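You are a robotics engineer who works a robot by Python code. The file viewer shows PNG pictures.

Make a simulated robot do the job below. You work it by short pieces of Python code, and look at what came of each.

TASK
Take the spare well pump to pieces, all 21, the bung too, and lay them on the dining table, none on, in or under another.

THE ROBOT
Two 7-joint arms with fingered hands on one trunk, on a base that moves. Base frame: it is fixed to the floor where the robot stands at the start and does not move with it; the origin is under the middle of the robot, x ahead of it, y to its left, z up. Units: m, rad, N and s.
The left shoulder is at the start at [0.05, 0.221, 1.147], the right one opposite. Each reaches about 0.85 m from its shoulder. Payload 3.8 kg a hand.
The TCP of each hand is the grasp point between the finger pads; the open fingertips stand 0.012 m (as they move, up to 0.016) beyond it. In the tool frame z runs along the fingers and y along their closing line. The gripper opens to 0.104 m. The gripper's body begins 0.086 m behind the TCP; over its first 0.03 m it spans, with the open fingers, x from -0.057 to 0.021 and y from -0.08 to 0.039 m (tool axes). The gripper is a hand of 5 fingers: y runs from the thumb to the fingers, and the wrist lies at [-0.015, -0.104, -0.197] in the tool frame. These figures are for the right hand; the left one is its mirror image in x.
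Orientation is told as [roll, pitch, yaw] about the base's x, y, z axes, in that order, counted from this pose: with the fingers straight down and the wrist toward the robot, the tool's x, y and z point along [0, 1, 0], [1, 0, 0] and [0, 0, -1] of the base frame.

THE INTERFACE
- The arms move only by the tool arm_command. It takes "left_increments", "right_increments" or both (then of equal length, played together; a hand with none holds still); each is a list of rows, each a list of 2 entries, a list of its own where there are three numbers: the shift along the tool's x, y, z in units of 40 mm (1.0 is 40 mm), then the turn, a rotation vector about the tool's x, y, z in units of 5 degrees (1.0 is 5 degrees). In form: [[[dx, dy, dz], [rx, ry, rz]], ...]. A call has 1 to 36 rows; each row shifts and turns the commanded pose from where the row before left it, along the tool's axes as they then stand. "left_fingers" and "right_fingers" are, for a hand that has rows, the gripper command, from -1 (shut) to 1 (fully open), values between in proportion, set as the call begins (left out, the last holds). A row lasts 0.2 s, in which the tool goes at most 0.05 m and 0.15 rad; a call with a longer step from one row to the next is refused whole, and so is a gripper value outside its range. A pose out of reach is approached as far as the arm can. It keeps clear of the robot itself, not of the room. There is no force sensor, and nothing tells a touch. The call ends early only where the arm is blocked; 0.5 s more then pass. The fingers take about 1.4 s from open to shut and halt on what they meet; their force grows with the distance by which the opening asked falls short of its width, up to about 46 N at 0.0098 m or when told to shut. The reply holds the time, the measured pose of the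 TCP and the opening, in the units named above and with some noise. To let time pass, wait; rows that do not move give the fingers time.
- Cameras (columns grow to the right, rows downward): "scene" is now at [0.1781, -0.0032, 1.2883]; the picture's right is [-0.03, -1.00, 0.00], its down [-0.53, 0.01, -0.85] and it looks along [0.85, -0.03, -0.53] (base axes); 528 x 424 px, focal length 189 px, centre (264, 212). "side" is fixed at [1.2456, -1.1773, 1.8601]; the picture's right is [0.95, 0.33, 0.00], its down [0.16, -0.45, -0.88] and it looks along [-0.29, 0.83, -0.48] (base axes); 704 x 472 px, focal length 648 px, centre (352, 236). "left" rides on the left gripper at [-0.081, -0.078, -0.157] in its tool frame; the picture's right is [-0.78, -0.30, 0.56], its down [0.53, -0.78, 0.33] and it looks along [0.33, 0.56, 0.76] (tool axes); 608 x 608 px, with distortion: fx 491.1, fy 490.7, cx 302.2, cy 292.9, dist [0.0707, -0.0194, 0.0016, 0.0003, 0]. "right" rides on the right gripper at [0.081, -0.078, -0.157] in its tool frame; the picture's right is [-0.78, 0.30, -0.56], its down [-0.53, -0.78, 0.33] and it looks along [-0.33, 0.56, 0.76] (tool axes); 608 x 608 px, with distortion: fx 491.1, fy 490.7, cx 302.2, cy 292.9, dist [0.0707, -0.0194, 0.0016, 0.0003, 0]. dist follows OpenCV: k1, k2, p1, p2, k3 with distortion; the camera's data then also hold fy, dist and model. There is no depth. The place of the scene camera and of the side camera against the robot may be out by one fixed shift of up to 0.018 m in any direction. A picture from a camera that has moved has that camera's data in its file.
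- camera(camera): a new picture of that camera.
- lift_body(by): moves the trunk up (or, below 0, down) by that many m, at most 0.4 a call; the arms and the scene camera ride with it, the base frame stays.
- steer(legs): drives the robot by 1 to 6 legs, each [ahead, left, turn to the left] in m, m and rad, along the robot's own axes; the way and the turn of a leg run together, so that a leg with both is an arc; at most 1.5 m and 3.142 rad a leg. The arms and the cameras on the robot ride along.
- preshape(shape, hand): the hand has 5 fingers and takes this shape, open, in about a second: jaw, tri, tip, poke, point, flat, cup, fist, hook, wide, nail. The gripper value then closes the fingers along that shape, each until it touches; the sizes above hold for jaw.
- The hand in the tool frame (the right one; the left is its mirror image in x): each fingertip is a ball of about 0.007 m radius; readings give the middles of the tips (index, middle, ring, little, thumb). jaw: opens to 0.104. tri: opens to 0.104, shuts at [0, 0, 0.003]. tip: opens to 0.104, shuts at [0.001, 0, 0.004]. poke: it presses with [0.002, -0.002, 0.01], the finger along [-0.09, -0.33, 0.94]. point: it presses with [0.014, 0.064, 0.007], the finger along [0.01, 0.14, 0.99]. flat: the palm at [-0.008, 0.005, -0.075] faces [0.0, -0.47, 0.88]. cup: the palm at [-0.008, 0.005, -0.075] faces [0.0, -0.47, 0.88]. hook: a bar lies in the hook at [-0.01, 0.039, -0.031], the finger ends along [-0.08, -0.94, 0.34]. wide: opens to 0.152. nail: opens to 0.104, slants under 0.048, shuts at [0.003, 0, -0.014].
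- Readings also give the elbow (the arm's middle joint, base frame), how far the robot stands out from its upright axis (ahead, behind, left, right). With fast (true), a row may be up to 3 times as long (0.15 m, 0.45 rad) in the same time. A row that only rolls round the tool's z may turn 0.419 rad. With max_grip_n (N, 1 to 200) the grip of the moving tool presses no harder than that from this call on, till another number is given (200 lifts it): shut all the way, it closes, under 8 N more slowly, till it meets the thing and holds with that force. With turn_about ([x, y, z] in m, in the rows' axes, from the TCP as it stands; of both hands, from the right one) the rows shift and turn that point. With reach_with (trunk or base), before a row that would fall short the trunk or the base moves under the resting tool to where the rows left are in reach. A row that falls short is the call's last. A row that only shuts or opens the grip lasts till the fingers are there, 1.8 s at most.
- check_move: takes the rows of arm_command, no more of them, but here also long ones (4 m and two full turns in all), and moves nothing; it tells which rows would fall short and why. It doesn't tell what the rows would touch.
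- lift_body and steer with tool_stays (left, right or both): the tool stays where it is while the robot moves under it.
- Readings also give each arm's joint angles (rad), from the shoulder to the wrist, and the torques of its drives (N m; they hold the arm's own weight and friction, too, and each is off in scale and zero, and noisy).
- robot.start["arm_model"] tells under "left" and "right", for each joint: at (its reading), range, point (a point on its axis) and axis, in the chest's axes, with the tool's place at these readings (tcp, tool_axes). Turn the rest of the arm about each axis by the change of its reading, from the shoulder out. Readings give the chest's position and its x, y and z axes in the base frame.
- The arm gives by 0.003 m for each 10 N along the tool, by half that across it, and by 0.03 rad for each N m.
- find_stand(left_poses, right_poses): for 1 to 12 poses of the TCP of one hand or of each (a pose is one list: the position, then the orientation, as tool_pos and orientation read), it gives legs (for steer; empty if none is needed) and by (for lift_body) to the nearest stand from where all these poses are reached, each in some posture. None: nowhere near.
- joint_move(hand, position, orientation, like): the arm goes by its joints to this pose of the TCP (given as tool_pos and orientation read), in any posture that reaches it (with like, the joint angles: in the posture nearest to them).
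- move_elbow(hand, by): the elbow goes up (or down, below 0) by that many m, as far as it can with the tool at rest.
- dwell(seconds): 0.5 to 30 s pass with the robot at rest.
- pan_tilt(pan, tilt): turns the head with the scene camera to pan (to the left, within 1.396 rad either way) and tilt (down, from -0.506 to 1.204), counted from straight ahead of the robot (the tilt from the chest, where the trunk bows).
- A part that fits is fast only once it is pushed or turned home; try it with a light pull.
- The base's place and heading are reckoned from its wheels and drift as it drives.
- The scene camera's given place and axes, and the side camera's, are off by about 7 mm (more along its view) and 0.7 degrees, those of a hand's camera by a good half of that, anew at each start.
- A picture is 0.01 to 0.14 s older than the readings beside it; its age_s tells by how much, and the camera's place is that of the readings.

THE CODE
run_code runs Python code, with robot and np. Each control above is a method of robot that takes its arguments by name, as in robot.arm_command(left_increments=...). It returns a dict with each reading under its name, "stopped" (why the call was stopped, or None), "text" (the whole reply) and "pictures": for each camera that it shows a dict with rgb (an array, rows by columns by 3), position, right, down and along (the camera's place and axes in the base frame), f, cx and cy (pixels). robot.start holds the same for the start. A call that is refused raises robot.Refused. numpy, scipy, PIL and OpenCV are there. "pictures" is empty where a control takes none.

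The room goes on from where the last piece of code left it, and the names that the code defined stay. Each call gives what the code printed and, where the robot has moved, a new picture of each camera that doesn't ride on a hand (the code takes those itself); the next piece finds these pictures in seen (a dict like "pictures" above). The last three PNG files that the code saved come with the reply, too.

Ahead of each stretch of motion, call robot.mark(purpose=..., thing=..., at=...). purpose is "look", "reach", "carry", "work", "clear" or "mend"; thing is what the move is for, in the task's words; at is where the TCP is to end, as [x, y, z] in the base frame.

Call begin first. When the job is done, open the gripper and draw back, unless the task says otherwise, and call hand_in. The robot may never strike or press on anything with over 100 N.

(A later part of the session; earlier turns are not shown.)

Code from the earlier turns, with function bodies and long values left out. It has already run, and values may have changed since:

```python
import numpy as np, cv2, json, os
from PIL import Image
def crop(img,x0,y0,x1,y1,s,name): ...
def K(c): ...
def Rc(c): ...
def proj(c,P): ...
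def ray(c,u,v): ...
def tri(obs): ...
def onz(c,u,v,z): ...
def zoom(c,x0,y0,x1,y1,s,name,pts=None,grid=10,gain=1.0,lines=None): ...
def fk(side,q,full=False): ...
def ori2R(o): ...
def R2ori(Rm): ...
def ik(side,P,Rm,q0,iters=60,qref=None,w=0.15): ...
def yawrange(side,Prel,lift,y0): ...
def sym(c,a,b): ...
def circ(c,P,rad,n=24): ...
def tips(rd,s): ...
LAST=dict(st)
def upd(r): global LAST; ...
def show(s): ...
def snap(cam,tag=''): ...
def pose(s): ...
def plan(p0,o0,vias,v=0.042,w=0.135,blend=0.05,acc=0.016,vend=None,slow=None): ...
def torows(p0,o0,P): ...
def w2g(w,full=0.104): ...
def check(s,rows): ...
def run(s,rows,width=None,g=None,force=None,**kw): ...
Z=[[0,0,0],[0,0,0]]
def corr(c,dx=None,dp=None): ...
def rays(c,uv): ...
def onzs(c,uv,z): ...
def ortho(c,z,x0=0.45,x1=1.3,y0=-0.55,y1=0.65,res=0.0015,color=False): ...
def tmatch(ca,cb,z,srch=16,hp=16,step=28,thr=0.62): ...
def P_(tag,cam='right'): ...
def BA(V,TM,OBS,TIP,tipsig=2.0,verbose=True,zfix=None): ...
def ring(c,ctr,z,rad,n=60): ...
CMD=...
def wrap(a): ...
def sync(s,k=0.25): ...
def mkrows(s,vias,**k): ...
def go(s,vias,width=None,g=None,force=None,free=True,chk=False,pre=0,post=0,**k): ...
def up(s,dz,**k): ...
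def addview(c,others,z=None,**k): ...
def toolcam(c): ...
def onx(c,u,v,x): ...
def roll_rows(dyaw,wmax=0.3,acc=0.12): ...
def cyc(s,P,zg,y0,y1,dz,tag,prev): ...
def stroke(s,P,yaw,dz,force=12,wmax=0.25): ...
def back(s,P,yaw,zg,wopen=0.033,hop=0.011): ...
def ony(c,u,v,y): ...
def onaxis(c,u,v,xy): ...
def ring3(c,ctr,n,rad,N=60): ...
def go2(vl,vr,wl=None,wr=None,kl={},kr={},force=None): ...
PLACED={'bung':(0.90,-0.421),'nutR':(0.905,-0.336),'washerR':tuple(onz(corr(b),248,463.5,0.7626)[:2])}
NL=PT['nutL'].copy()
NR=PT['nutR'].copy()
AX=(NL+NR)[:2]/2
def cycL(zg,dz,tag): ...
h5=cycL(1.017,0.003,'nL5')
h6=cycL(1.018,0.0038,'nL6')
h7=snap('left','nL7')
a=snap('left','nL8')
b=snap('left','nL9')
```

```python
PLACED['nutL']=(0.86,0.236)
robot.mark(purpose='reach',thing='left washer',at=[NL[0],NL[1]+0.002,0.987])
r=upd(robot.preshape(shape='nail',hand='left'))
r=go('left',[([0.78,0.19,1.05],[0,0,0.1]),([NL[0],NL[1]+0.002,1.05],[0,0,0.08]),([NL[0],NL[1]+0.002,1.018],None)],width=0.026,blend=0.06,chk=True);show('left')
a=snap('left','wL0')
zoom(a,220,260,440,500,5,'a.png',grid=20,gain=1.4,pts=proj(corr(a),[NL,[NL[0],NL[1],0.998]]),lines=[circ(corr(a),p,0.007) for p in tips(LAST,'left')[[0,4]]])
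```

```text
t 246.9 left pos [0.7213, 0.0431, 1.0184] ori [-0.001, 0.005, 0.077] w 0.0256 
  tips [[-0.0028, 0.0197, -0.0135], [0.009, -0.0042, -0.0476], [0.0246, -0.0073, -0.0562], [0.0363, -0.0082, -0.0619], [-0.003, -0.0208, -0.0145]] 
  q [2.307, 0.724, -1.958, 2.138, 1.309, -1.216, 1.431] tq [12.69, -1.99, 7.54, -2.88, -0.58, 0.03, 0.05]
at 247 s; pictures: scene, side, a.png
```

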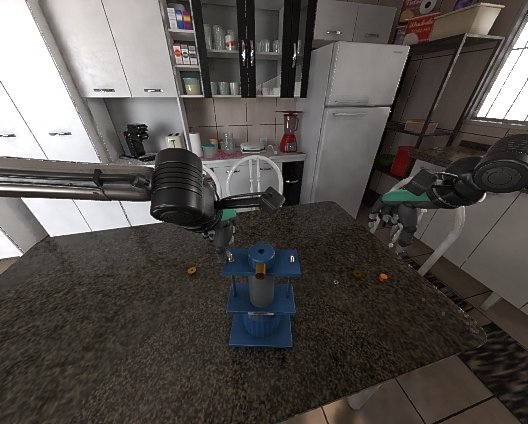

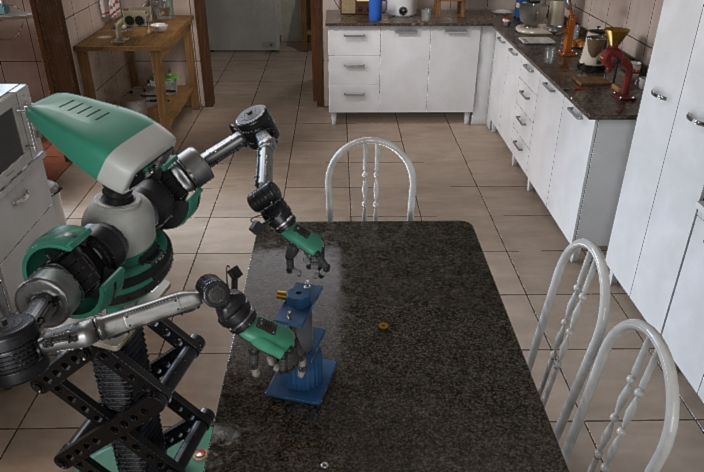

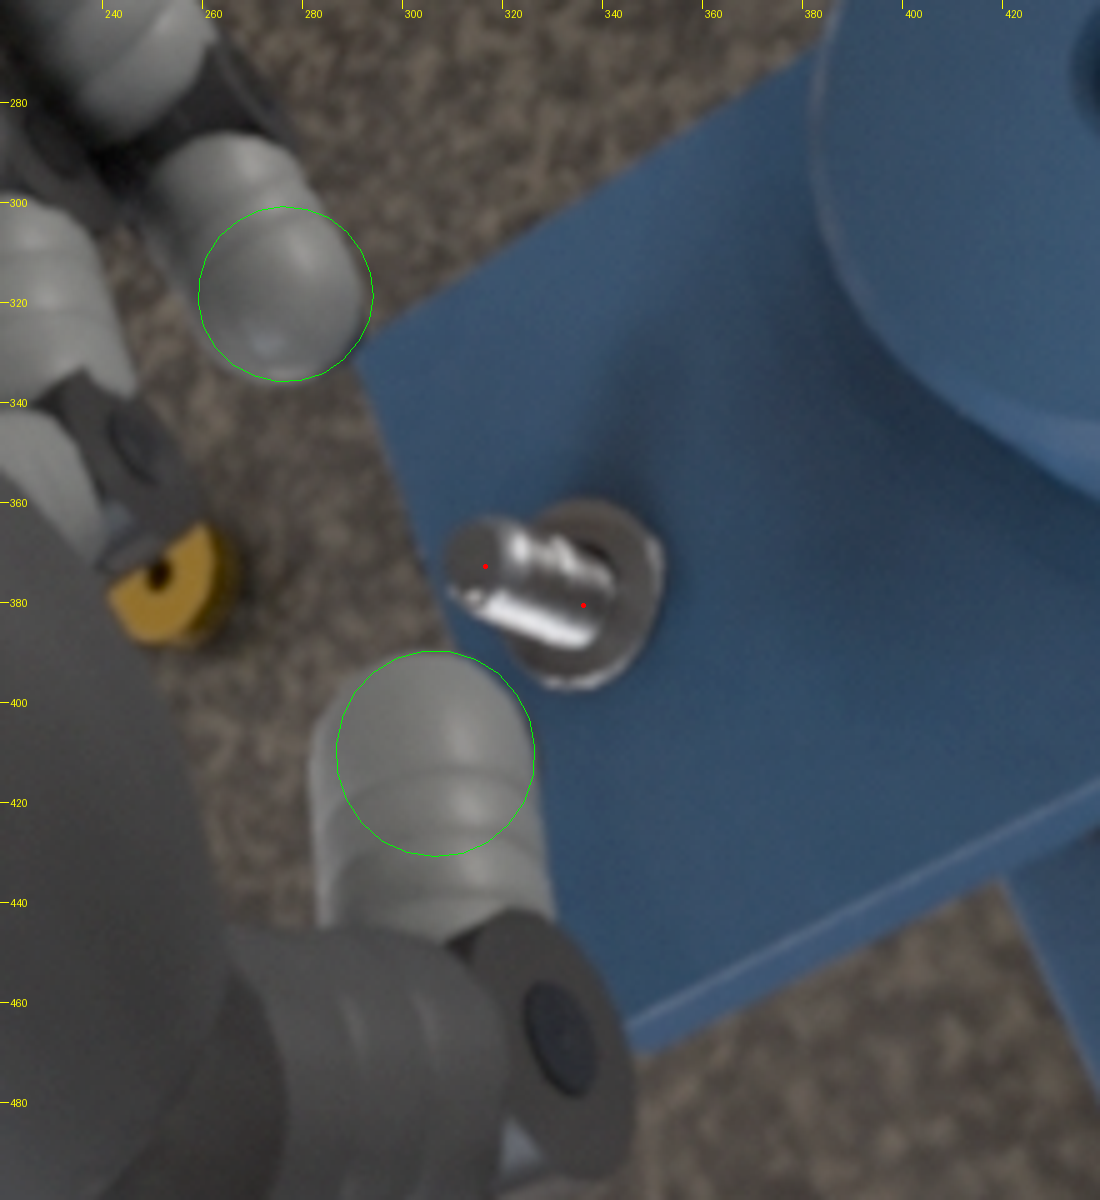

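```python
wl=onz(corr(a),335.5,378.3,0.998);print(wl,onz(corr(a),314.5,371.5,NL[2]))
sync('left',0.5)
r=go('left',[([wl[0]+0.0002,wl[1]+0.0022,0.9858],[0,0,0.08])],slow=((0,0),(0.009,0.003)),free=False);show('left')
a=snap('left','wL1')
r=run('left',[Z],g=-1,force=5);show('left')
b=snap('left','wL2')
Image.fromarray(np.hstack([np.asarray(zoom(k,220,280,360,480,5,'a.png',grid=20,gain=1.4)) for k in (a,b)])).save('a.png')
```

```text
[0.7215 0.0403 0.998 ] [0.7214 0.0411 1.0139]
t 248.6 left pos [0.7215, 0.0416, 0.9874] ori [-0.003, 0.003, 0.077] w 0.0266 
  tips [[-0.0031, 0.0202, -0.0145], [0.009, -0.0042, -0.0476], [0.0246, -0.0073, -0.0562], [0.0363, -0.0082, -0.0619], [-0.0021, -0.0211, -0.0155]] 
  q [2.253, 0.71, -2.009, 2.149, 1.215, -1.176, 1.492] tq [10.96, -1.99, 6.35, -1.69, -0.33, 0.1, 0.05]
t 249.6 left pos [0.722, 0.0415, 0.9874] ori [-0.003, 0.003, 0.077] w 0.0164 
  tips [[-0.003, 0.013, -0.0143], [0.009, -0.0042, -0.0476], [0.0246, -0.0073, -0.0562], [0.0363, -0.0082, -0.0619], [-0.0017, -0.0154, -0.015]] 
  q [2.253, 0.709, -2.009, 2.149, 1.215, -1.176, 1.492] tq [11.04, -2.16, 6.5, -1.19, -0.2, 0.04, 0.06]
at 250 s; pictures: scene, side, a.png
```

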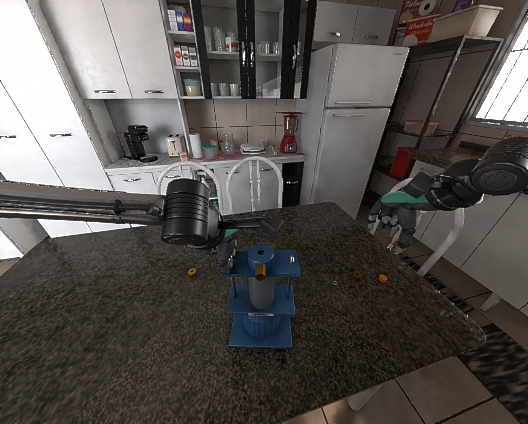

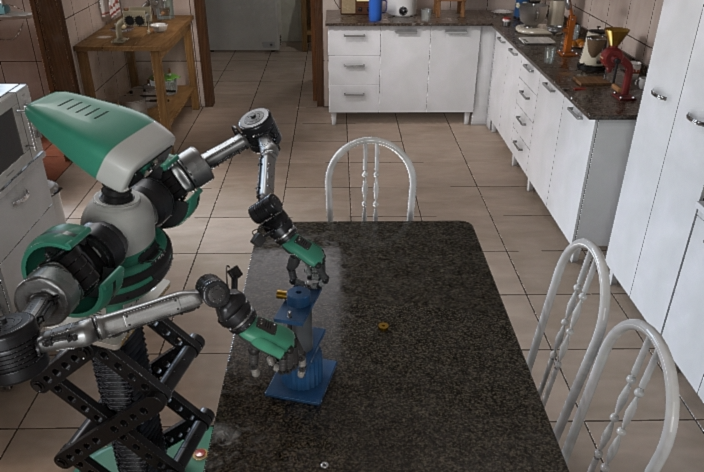

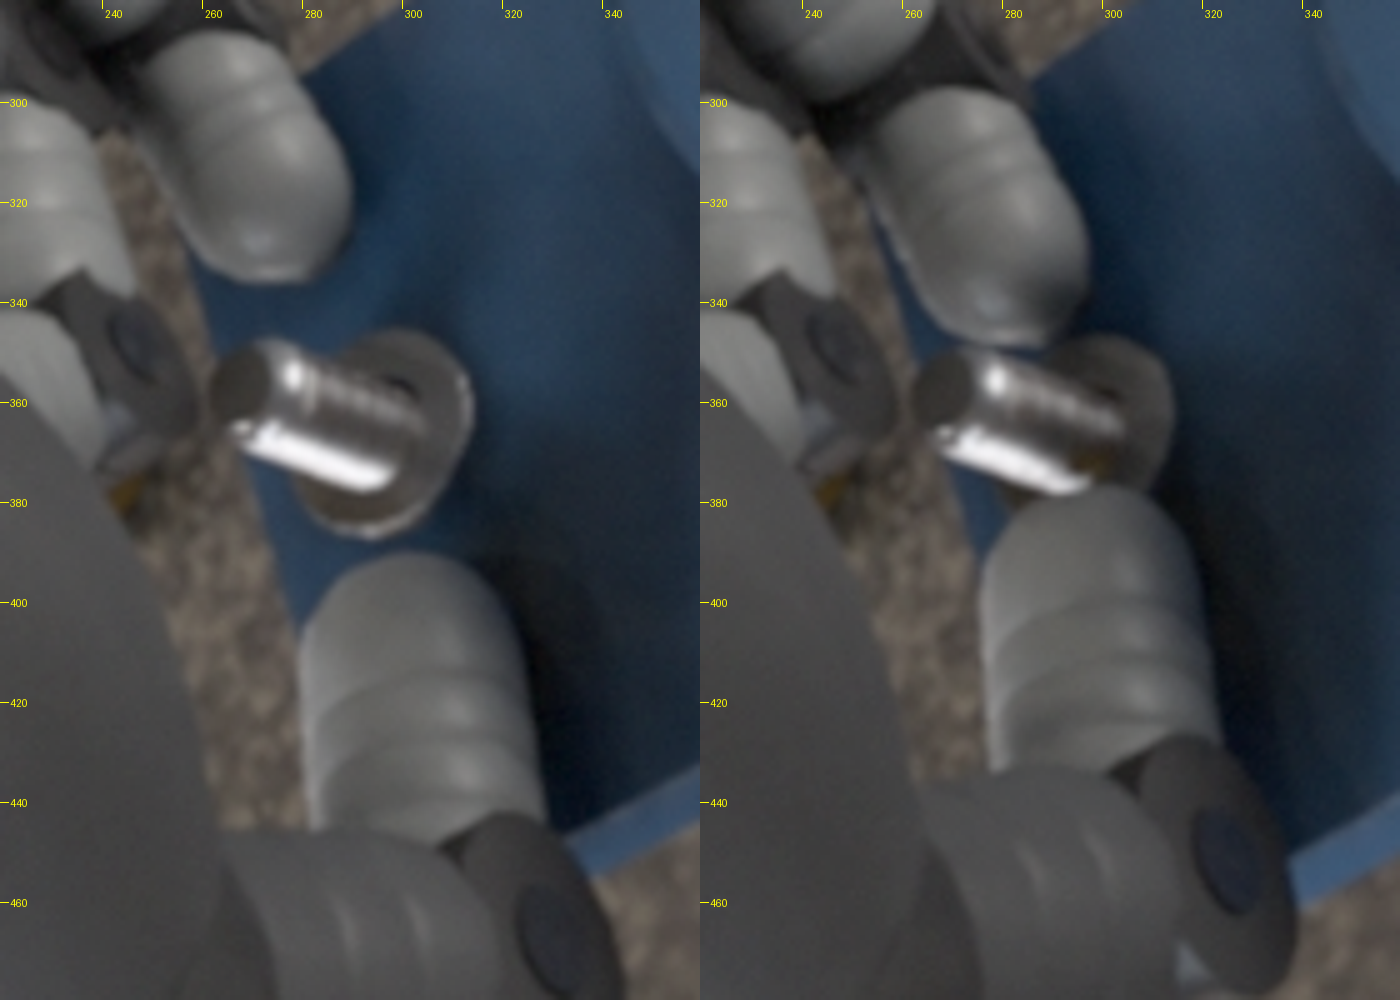

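```python
robot.mark(purpose='carry',thing='left washer',at=[0.85,0.32,0.752])
r=up('left',0.036,v=0.007,slow=((0.005,0.004),(0,0)),free=False);show('left')
c=snap('left','wL3')
zoom(c,200,280,400,480,5,'a.png',grid=20,gain=1.4)
```

```text
t 251.2 left pos [0.7231, 0.043, 1.0222] ori [-0.001, 0.005, 0.077] w 0.0091 
  tips [[-0.0031, 0.0109, -0.0128], [0.0095, -0.0041, -0.0541], [0.0249, -0.0058, -0.0608], [0.0364, -0.0071, -0.0667], [-0.0025, -0.0143, -0.0152]] 
  q [2.297, 0.723, -1.948, 2.128, 1.309, -1.222, 1.424] tq [12.64, -1.09, 7.6, -2.82, -0.53, 0.0, 0.03]
at 251 s; pictures: scene, side, a.png
```

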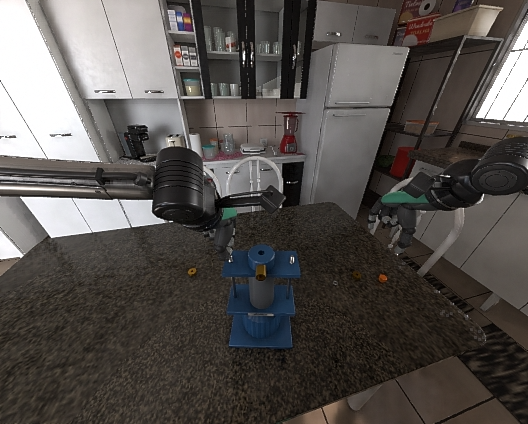

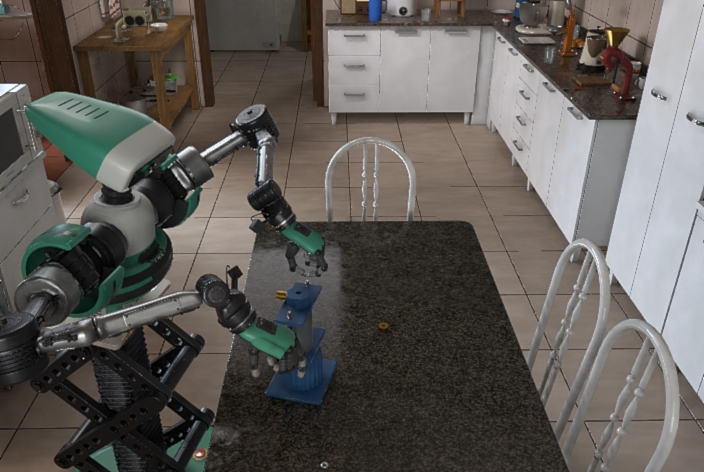

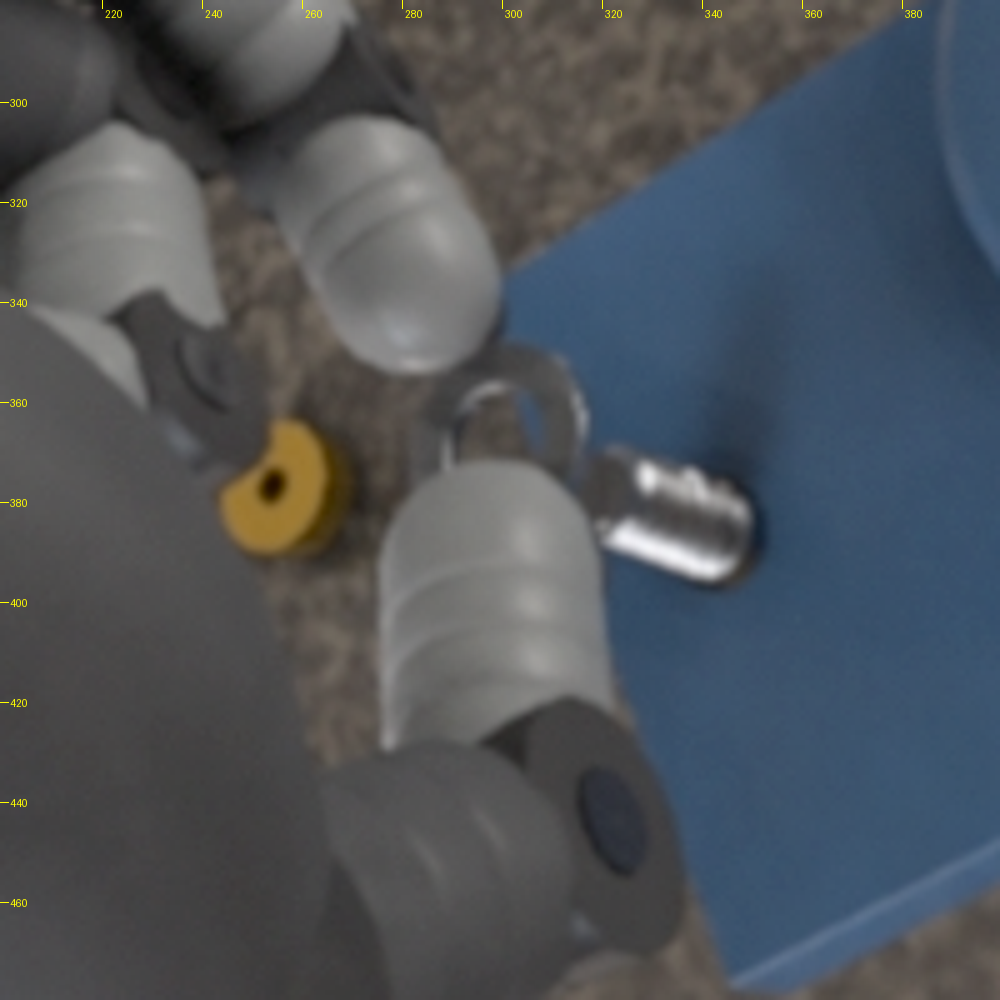

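```python
sync('left',0.5)
r=go('left',[([0.75,0.11,1.04],None),([0.83,0.31,0.97],[0,0,0.25]),([0.85,0.33,0.84],None),([0.85,0.33,0.7525],None)],chk=True,v=0.034,acc=0.01,blend=0.06,slow=((0,0),(0.008,0.004)),free=False);show('left')
a=snap('left','wL4')
robot.mark(purpose='clear',thing='left washer',at=[0.85,0.33,0.82])
r=run('left',[Z],width=0.042);show('left')
b=snap('left','wL5')
Image.fromarray(np.hstack([np.asarray(zoom(k,220,280,380,480,4,'a.png',grid=20,gain=1.5)) for k in (a,b)])).save('a.png')
```

```text
t 256.0 left pos [0.8501, 0.3307, 0.7523] ori [0.004, -0.007, 0.253] w 0.0091 
  tips [[-0.0031, 0.0113, -0.0146], [0.0094, -0.003, -0.0542], [0.0249, -0.0058, -0.0608], [0.0364, -0.0071, -0.0667], [-0.0014, -0.0146, -0.0153]] 
  q [1.679, 0.848, -2.142, 1.292, 1.045, -0.52, 1.059] tq [15.14, -0.26, 6.58, -1.0, -0.09, 0.24, 0.03]
t 257.8 left pos [0.8494, 0.3305, 0.7537] ori [0.004, -0.004, 0.254] w 0.0451 
  tips [[-0.0009, 0.0277, -0.0139], [0.0083, -0.004, -0.0474], [0.0249, -0.0067, -0.0563], [0.0359, -0.009, -0.0623], [-0.0001, -0.0322, -0.0137]] 
  q [1.681, 0.85, -2.142, 1.295, 1.049, -0.522, 1.056] tq [13.57, 0.1, 6.26, -0.97, -0.41, 0.4, 0.11]
at 258 s; pictures: scene, side, a.png
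```

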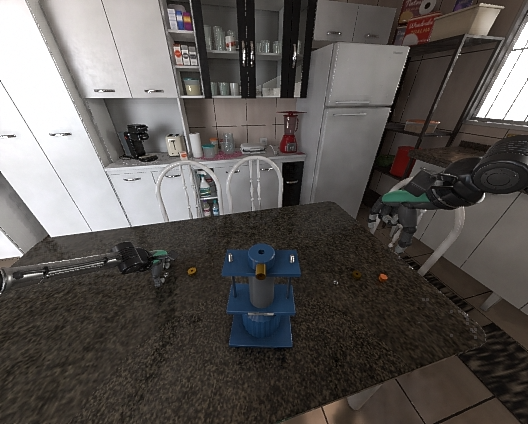

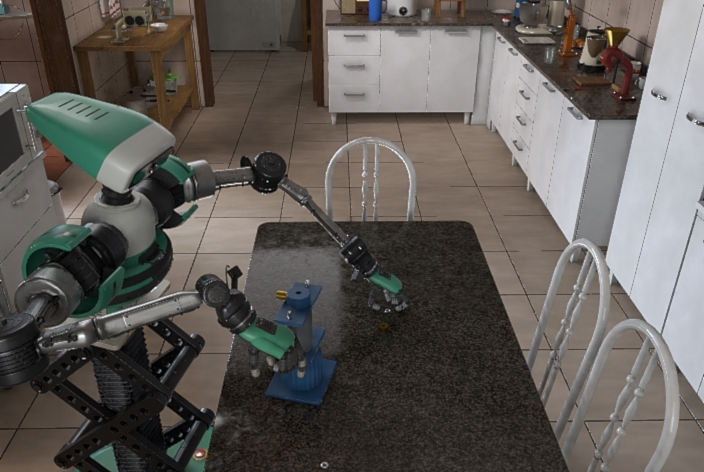

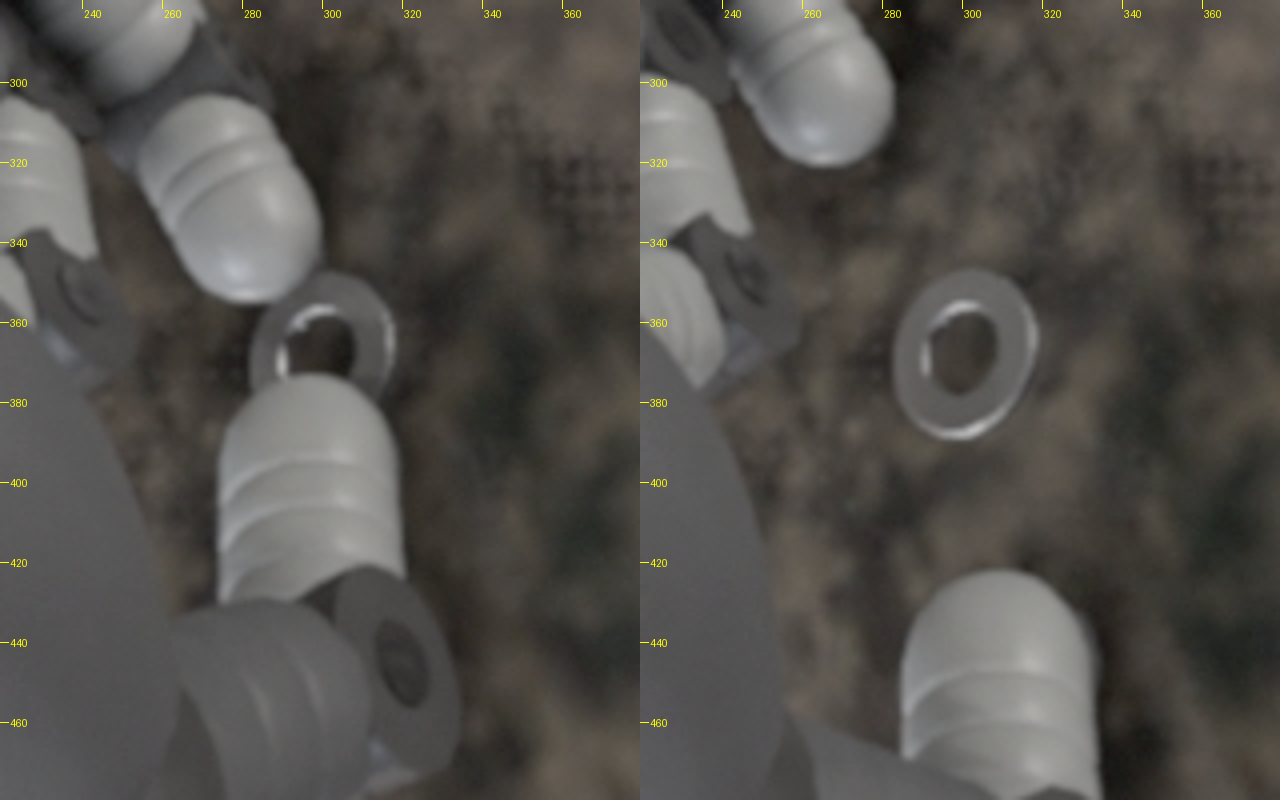

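```python
PLACED['washerL']=(0.849,0.329)
r=go('left',[([0.85,0.33,0.80],None),([0.83,0.30,0.87],[0,0,0.15])],slow=((0.004,0.005),(0,0)))
robot.mark(purpose='reach',thing='pump head',at=[AX[0],AX[1],1.012])
r=upd(robot.preshape(shape='tri',hand='left'));sync('left',0.5)
r=go('left',[([0.77,0.17,1.08],[0,0,-0.3]),([AX[0]+0.0004,AX[1],1.08],[0,0,-0.72]),([AX[0]+0.0004,AX[1],1.0125],None)],width=0.074,blend=[0.08,0.04],chk=True,slow=((0,0),(0.015,0.008)));show('left')
a=snap('left','head pre')
zoom(a,100,150,560,608,2.3,'a.png',grid=20,gain=1.4,pts=proj(corr(a),[NL,NR,[AX[0],AX[1],1.0228]]))
```

```text
t 264.2 left pos [0.7237, -0.0245, 1.0117] ori [0.004, -0.002, -0.725] w 0.0748 
  tips [[-0.0091, 0.0442, 0.0038], [0.0092, 0.0444, 0.0035], [0.0246, -0.0069, -0.0542], [0.0361, -0.0081, -0.0622], [0.0001, -0.0448, 0.0032]] 
  q [2.157, 0.705, -1.862, 2.0, 1.571, -0.852, 0.515] tq [12.83, -1.36, 7.68, -2.32, -0.32, 0.74, 0.16]
at 264 s; pictures: scene, side, a.png
```

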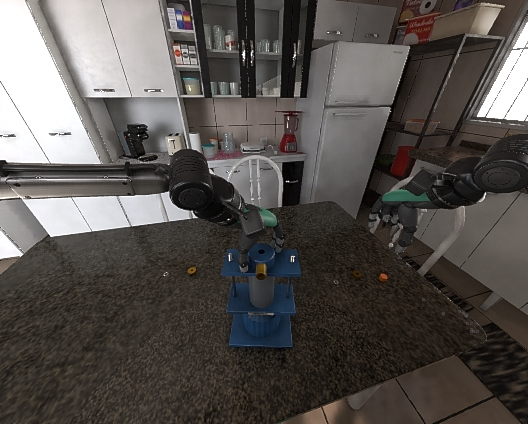

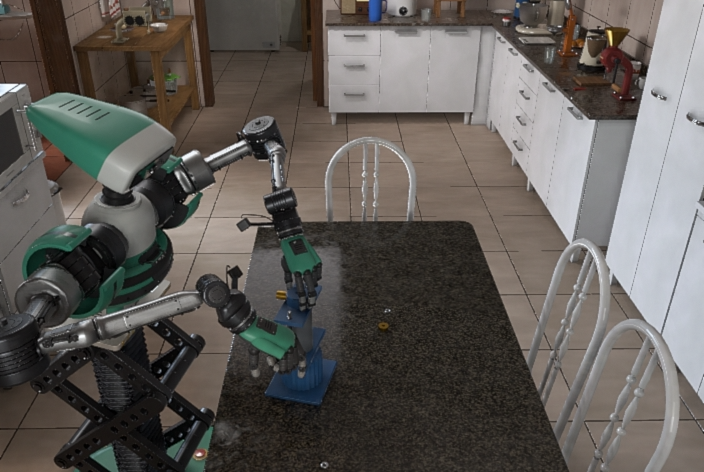

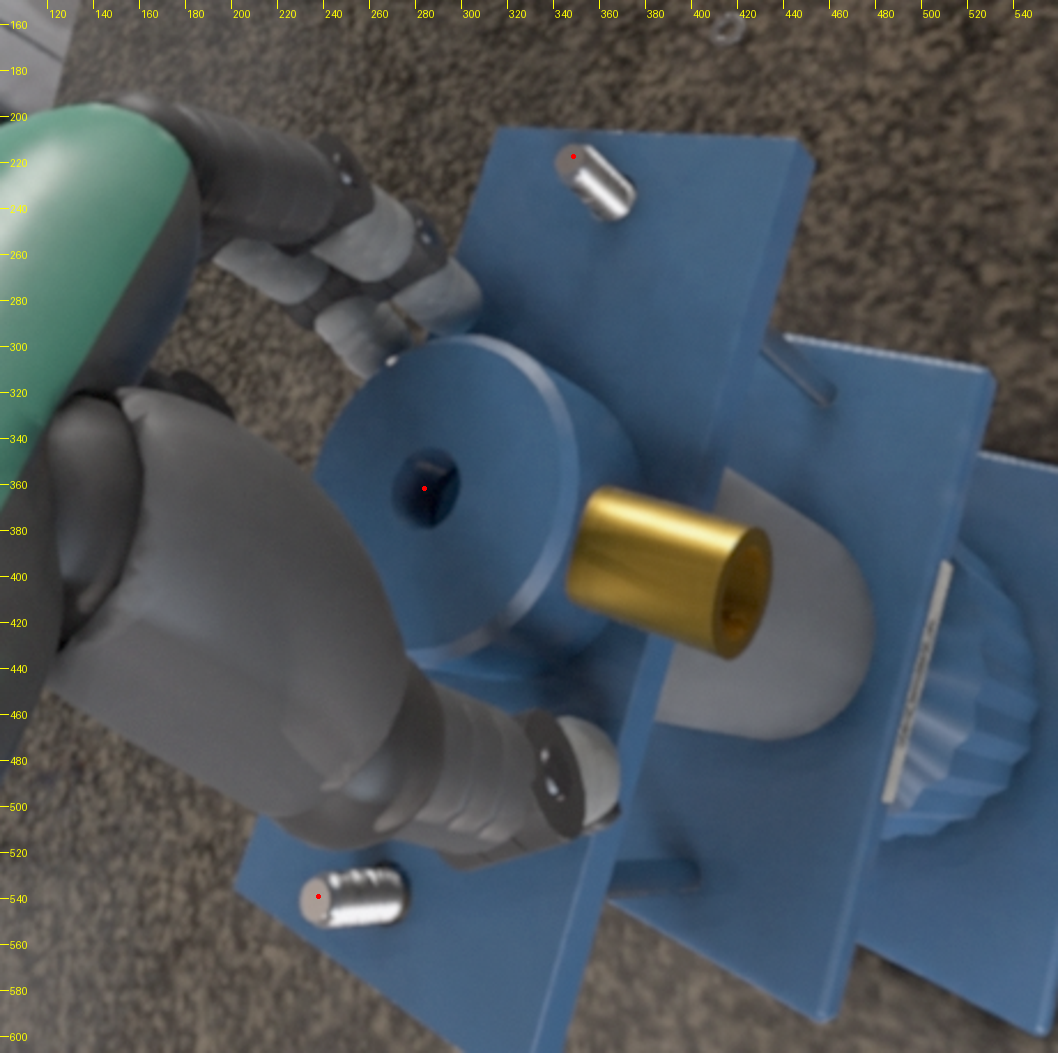

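```python
r=run('left',[Z],g=-1,force=18);show('left')
s0=snap('side','head0')
robot.mark(purpose='carry',thing='pump head',at=[0.71,0.55,0.79])
r=go('left',[([AX[0]+0.0004,AX[1],1.024],None)],v=0.004,free=False);show('left')
b=snap('left','head1');s1=snap('side','head1')
zoom(b,100,150,560,608,2.3,'a.png',grid=20,gain=1.4,pts=proj(corr(b),[NL,NR]))
Image.fromarray(np.hstack([np.asarray(zoom(c,260,260,350,410,6,'b.png',grid=20,gain=1.5)) for c in (s0,s1)])).save('b.png')
```

```text
t 266.8 left pos [0.7241, -0.025, 1.0116] ori [0.004, -0.005, -0.728] w 0.043 
  tips [[-0.0076, 0.0295, 0.0045], [0.0091, 0.0307, 0.0039], [0.0247, -0.0066, -0.0638], [0.0356, -0.0063, -0.0685], [0.0002, -0.0289, 0.0026]] 
  q [2.155, 0.703, -1.862, 1.998, 1.573, -0.852, 0.511] tq [14.21, -0.25, 9.42, -2.86, -0.47, 0.87, 0.1]
t 267.8 left pos [0.7247, -0.0257, 1.0246] ori [0.002, -0.003, -0.728] w 0.0425 
  tips [[-0.0076, 0.0295, 0.0045], [0.0093, 0.0296, 0.0032], [0.0258, -0.0037, -0.0665], [0.0361, -0.006, -0.0705], [-0.0003, -0.03, 0.0035]] 
  q [2.189, 0.7, -1.861, 1.986, 1.618, -0.862, 0.492] tq [15.29, -0.58, 10.12, -3.66, -0.48, 1.04, 0.09]
at 268 s; pictures: scene, side, a.png, b.png
```

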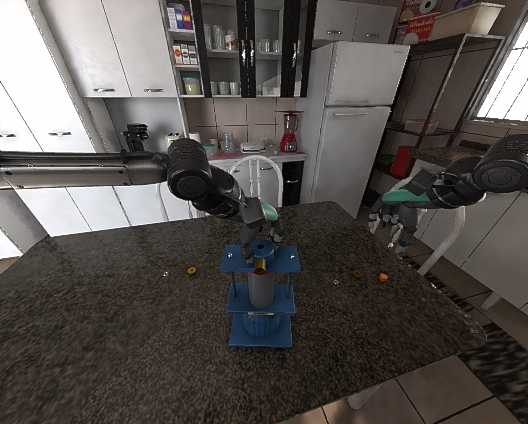

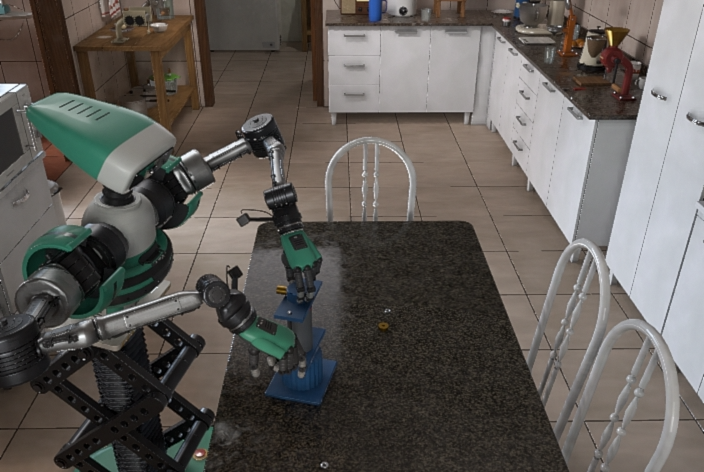

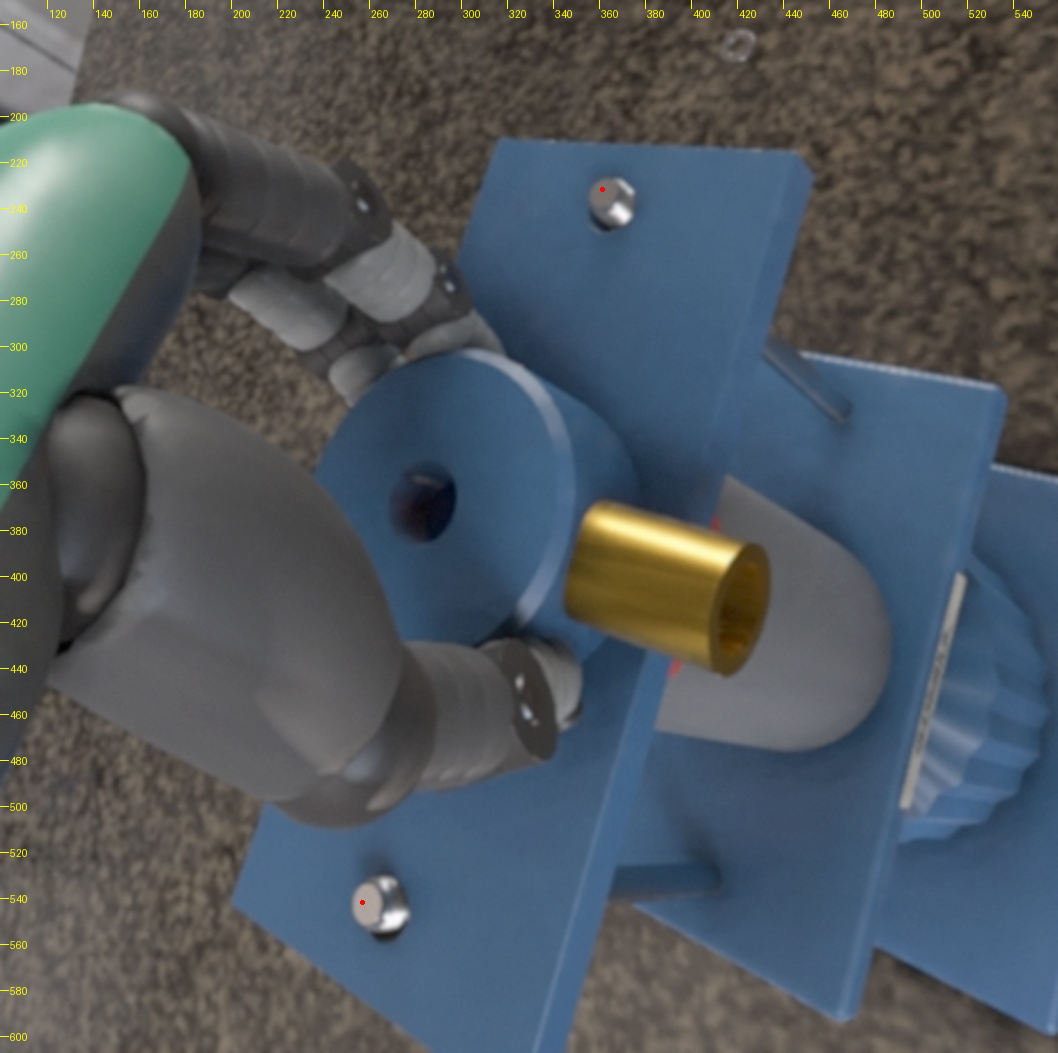

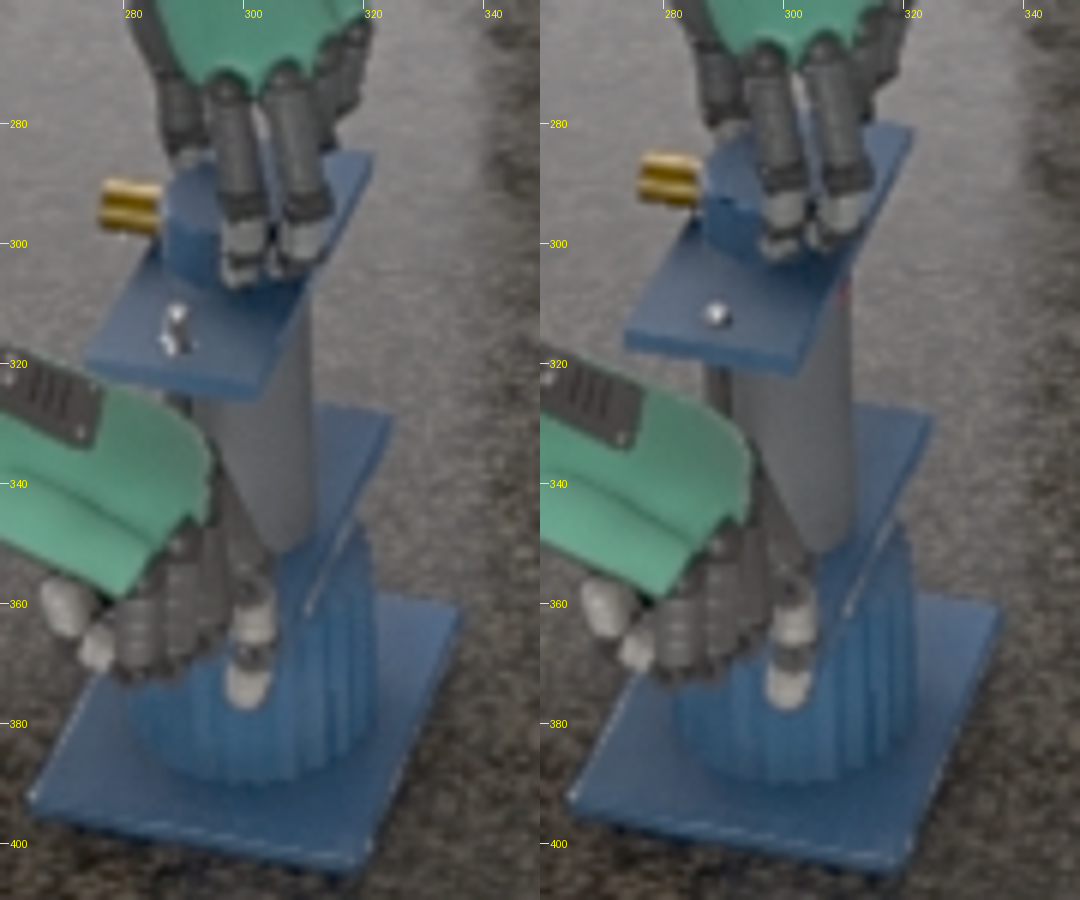

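```python
r=go('left',[([AX[0]+0.0004,AX[1],1.085],None)],v=0.02,slow=((0.018,0.006),(0,0)),free=False);show('left')
b=snap('left','head2');s1=snap('side','head2');c1=snap('scene','head2')
zoom(b,100,150,608,608,2.2,'a.png',grid=20,gain=1.4)
Image.fromarray(np.hstack([np.asarray(zoom(s1,260,250,340,340,9,'b.png',grid=10,gain=1.5)),np.asarray(zoom(c1,215,210,305,300,9,'b.png',grid=10,gain=1.5))])).save('b.png')
```

```text
t 269.6 left pos [0.7248, -0.0248, 1.0847] ori [0.003, -0.003, -0.724] w 0.0425 
  tips [[-0.0076, 0.0295, 0.0045], [0.0102, 0.0296, 0.0043], [0.0258, -0.0037, -0.0665], [0.0361, -0.006, -0.0705], [-0.0003, -0.03, 0.0035]] 
  q [2.267, 0.689, -1.777, 1.916, 1.768, -0.974, 0.419] tq [15.09, -0.76, 9.72, -3.48, -0.24, 1.04, 0.09]
at 270 s; pictures: scene, side, a.png, b.png
```

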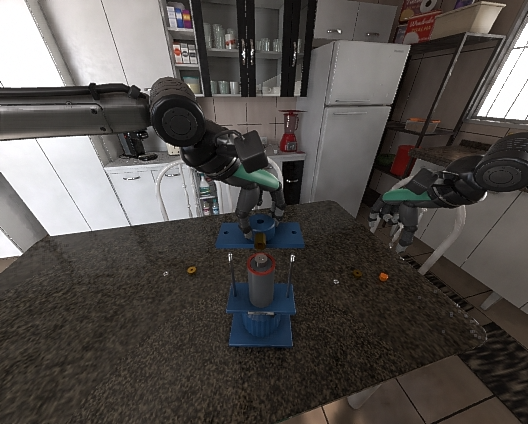

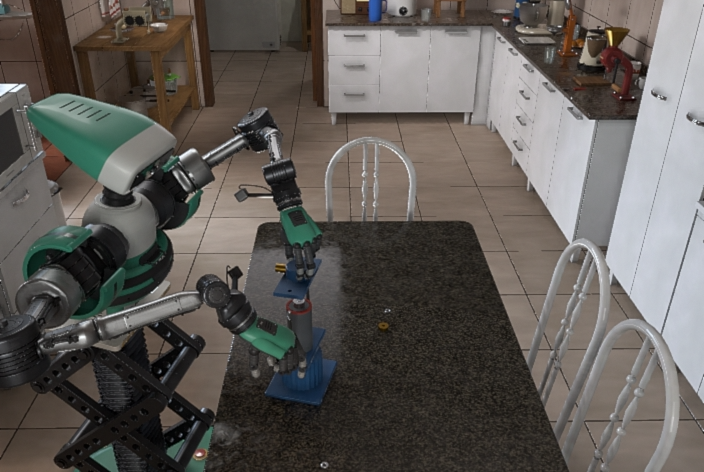

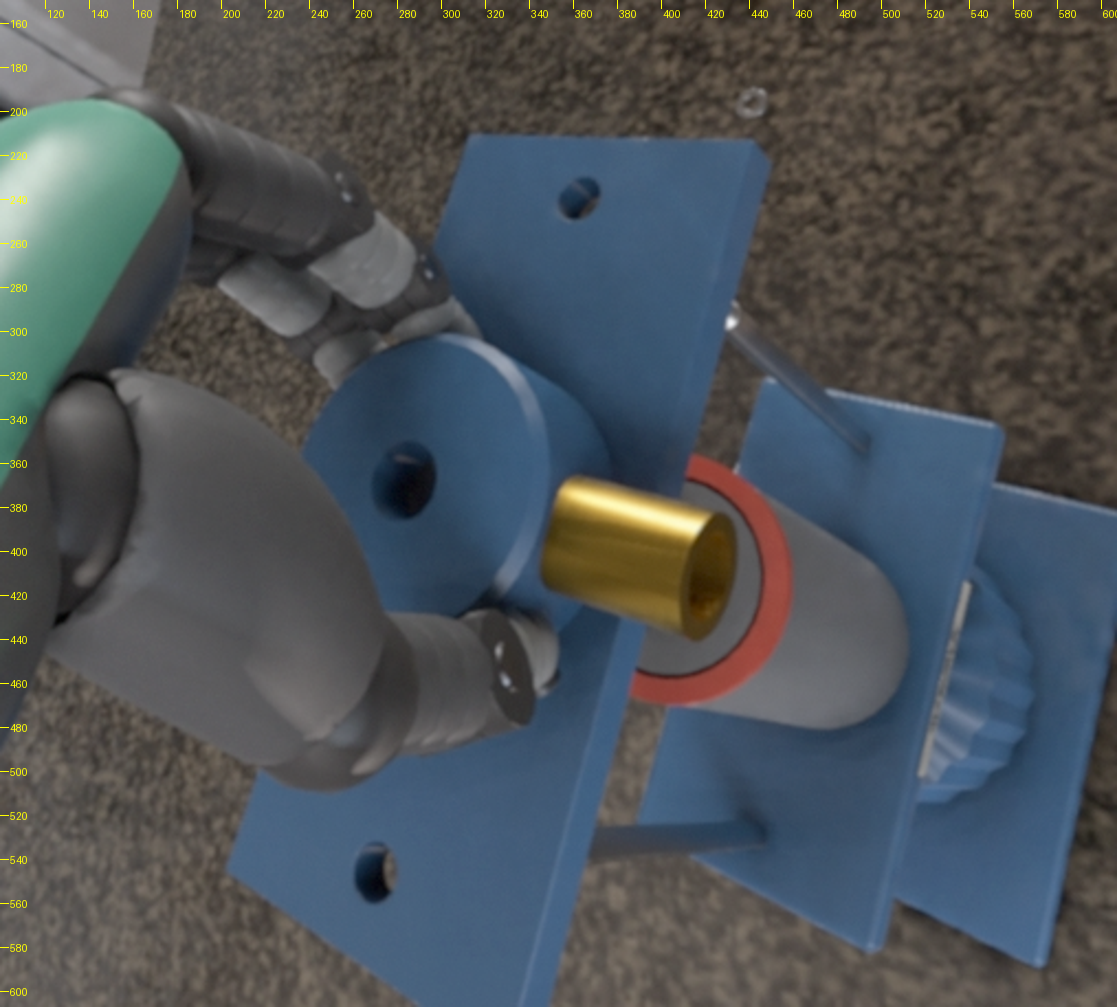

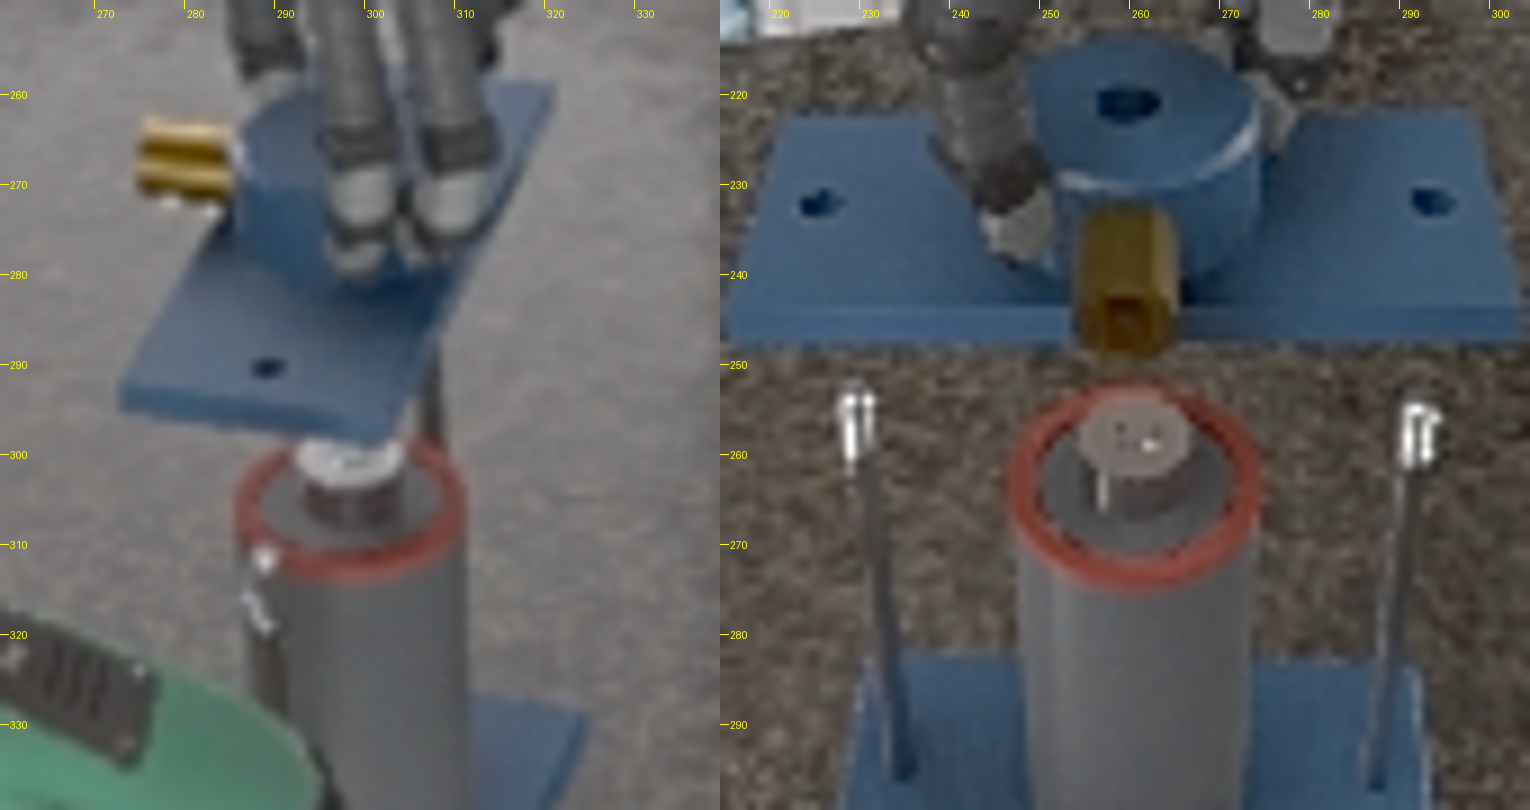

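```python
def go2(vl,vr,wl=None,wr=None,kl={},kr={},force=None,dl=0,dr=0,freel=True,freer=True,gl=None,gr=None):
    Pl=plan(*CMD['left'],vl,**kl);Pr=plan(*CMD['right'],vr,**kr)
    rl=[Z]*dl+torows(*CMD['left'],Pl);rr=[Z]*dr+torows(*CMD['right'],Pr);n=max(len(rl),len(rr));rl+=[Z]*(n-len(rl));rr+=[Z]*(n-len(rr))
    assert n<=36,n
    t=robot.check_move(left_increments=rl,right_increments=rr)['text']
    if not t.startswith('every row is in reach'): print(t);raise RuntimeError('not in reach')
    a=dict(left_increments=rl,right_increments=rr)
    if wl is not None:a['left_fingers']=w2g(wl)
    if wr is not None:a['right_fingers']=w2g(wr)
    if force is not None:a['max_grip_n']=force
    r=upd(robot.arm_command(**a))
    for s,P in(('left',Pl),('right',Pr)):
        CMD[s]=[np.array(P[-1][0]),np.array(P[-1][1])]
        e=np.array(LAST[s+'_tool_pos'])-CMD[s][0];eo=wrap(np.array(LAST[s+'_orientation'])-CMD[s][1])
        if np.linalg.norm(e)>0.003 or np.abs(eo).max()>0.02: print(s,'pose error',e,eo)
    if r.get('stopped') or 'short' in r['text']:
        print(r['text']);sync('left',1);sync('right',1);raise RuntimeError('move fell short')
    if freel:sync('left')
    if freer:sync('right')
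    return r
sync('right',1.0)
r=upd(robot.preshape(shape='tri',hand='right'))
r=go2([([0.72,0.22,1.08],[0,0,-0.25]),([0.71,0.54,0.93],[0,0,0.5]),([0.71,0.54,0.7845],None)],[([0.77,-0.18,1.09],[0,0,0.2]),([0.725,-0.035,1.07],[0,0,0.08])],wr=0.08,kl=dict(blend=0.1,acc=0.012,slow=((0,0),(0.012,0.005))),dr=9,freel=False);show('left');show('right')
a=snap('left','head3');b=snap('right','stack0')
zoom(a,100,150,608,608,1.5,'a.png',grid=20,gain=1.4)
zoom(b,60,290,360,570,4.2,'b.png',grid=20,gain=1.3)
```

```text
t 276.3 left pos [0.7102, 0.5407, 0.786] ori [-0.003, -0.002, 0.496] w 0.0417 
  tips [[-0.0076, 0.0295, 0.0045], [0.0095, 0.0294, 0.0041], [0.0258, -0.0037, -0.0665], [0.0361, -0.006, -0.0705], [-0.0003, -0.03, 0.0035]] 
  q [1.716, 1.391, -2.073, 1.384, 1.237, -0.506, 0.668] tq [10.19, -0.81, 7.72, -1.12, -0.2, 0.71, 0.15]
t 276.3 right pos [0.7257, -0.036, 1.0707] ori [-0.003, 0.0, 0.08] w 0.0809 
  tips [[0.0091, 0.0468, 0.004], [-0.0096, 0.0467, 0.0051], [-0.0255, -0.0064, -0.055], [-0.0363, -0.0077, -0.0623], [0.0002, -0.0481, 0.0027]] 
  q [2.339, 0.487, -1.826, 1.97, -1.691, 1.36, -1.614] tq [12.44, 1.45, 7.36, -3.18, -0.66, 0.02, 0.0]
at 276 s; pictures: scene, side, a.png, b.png
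```

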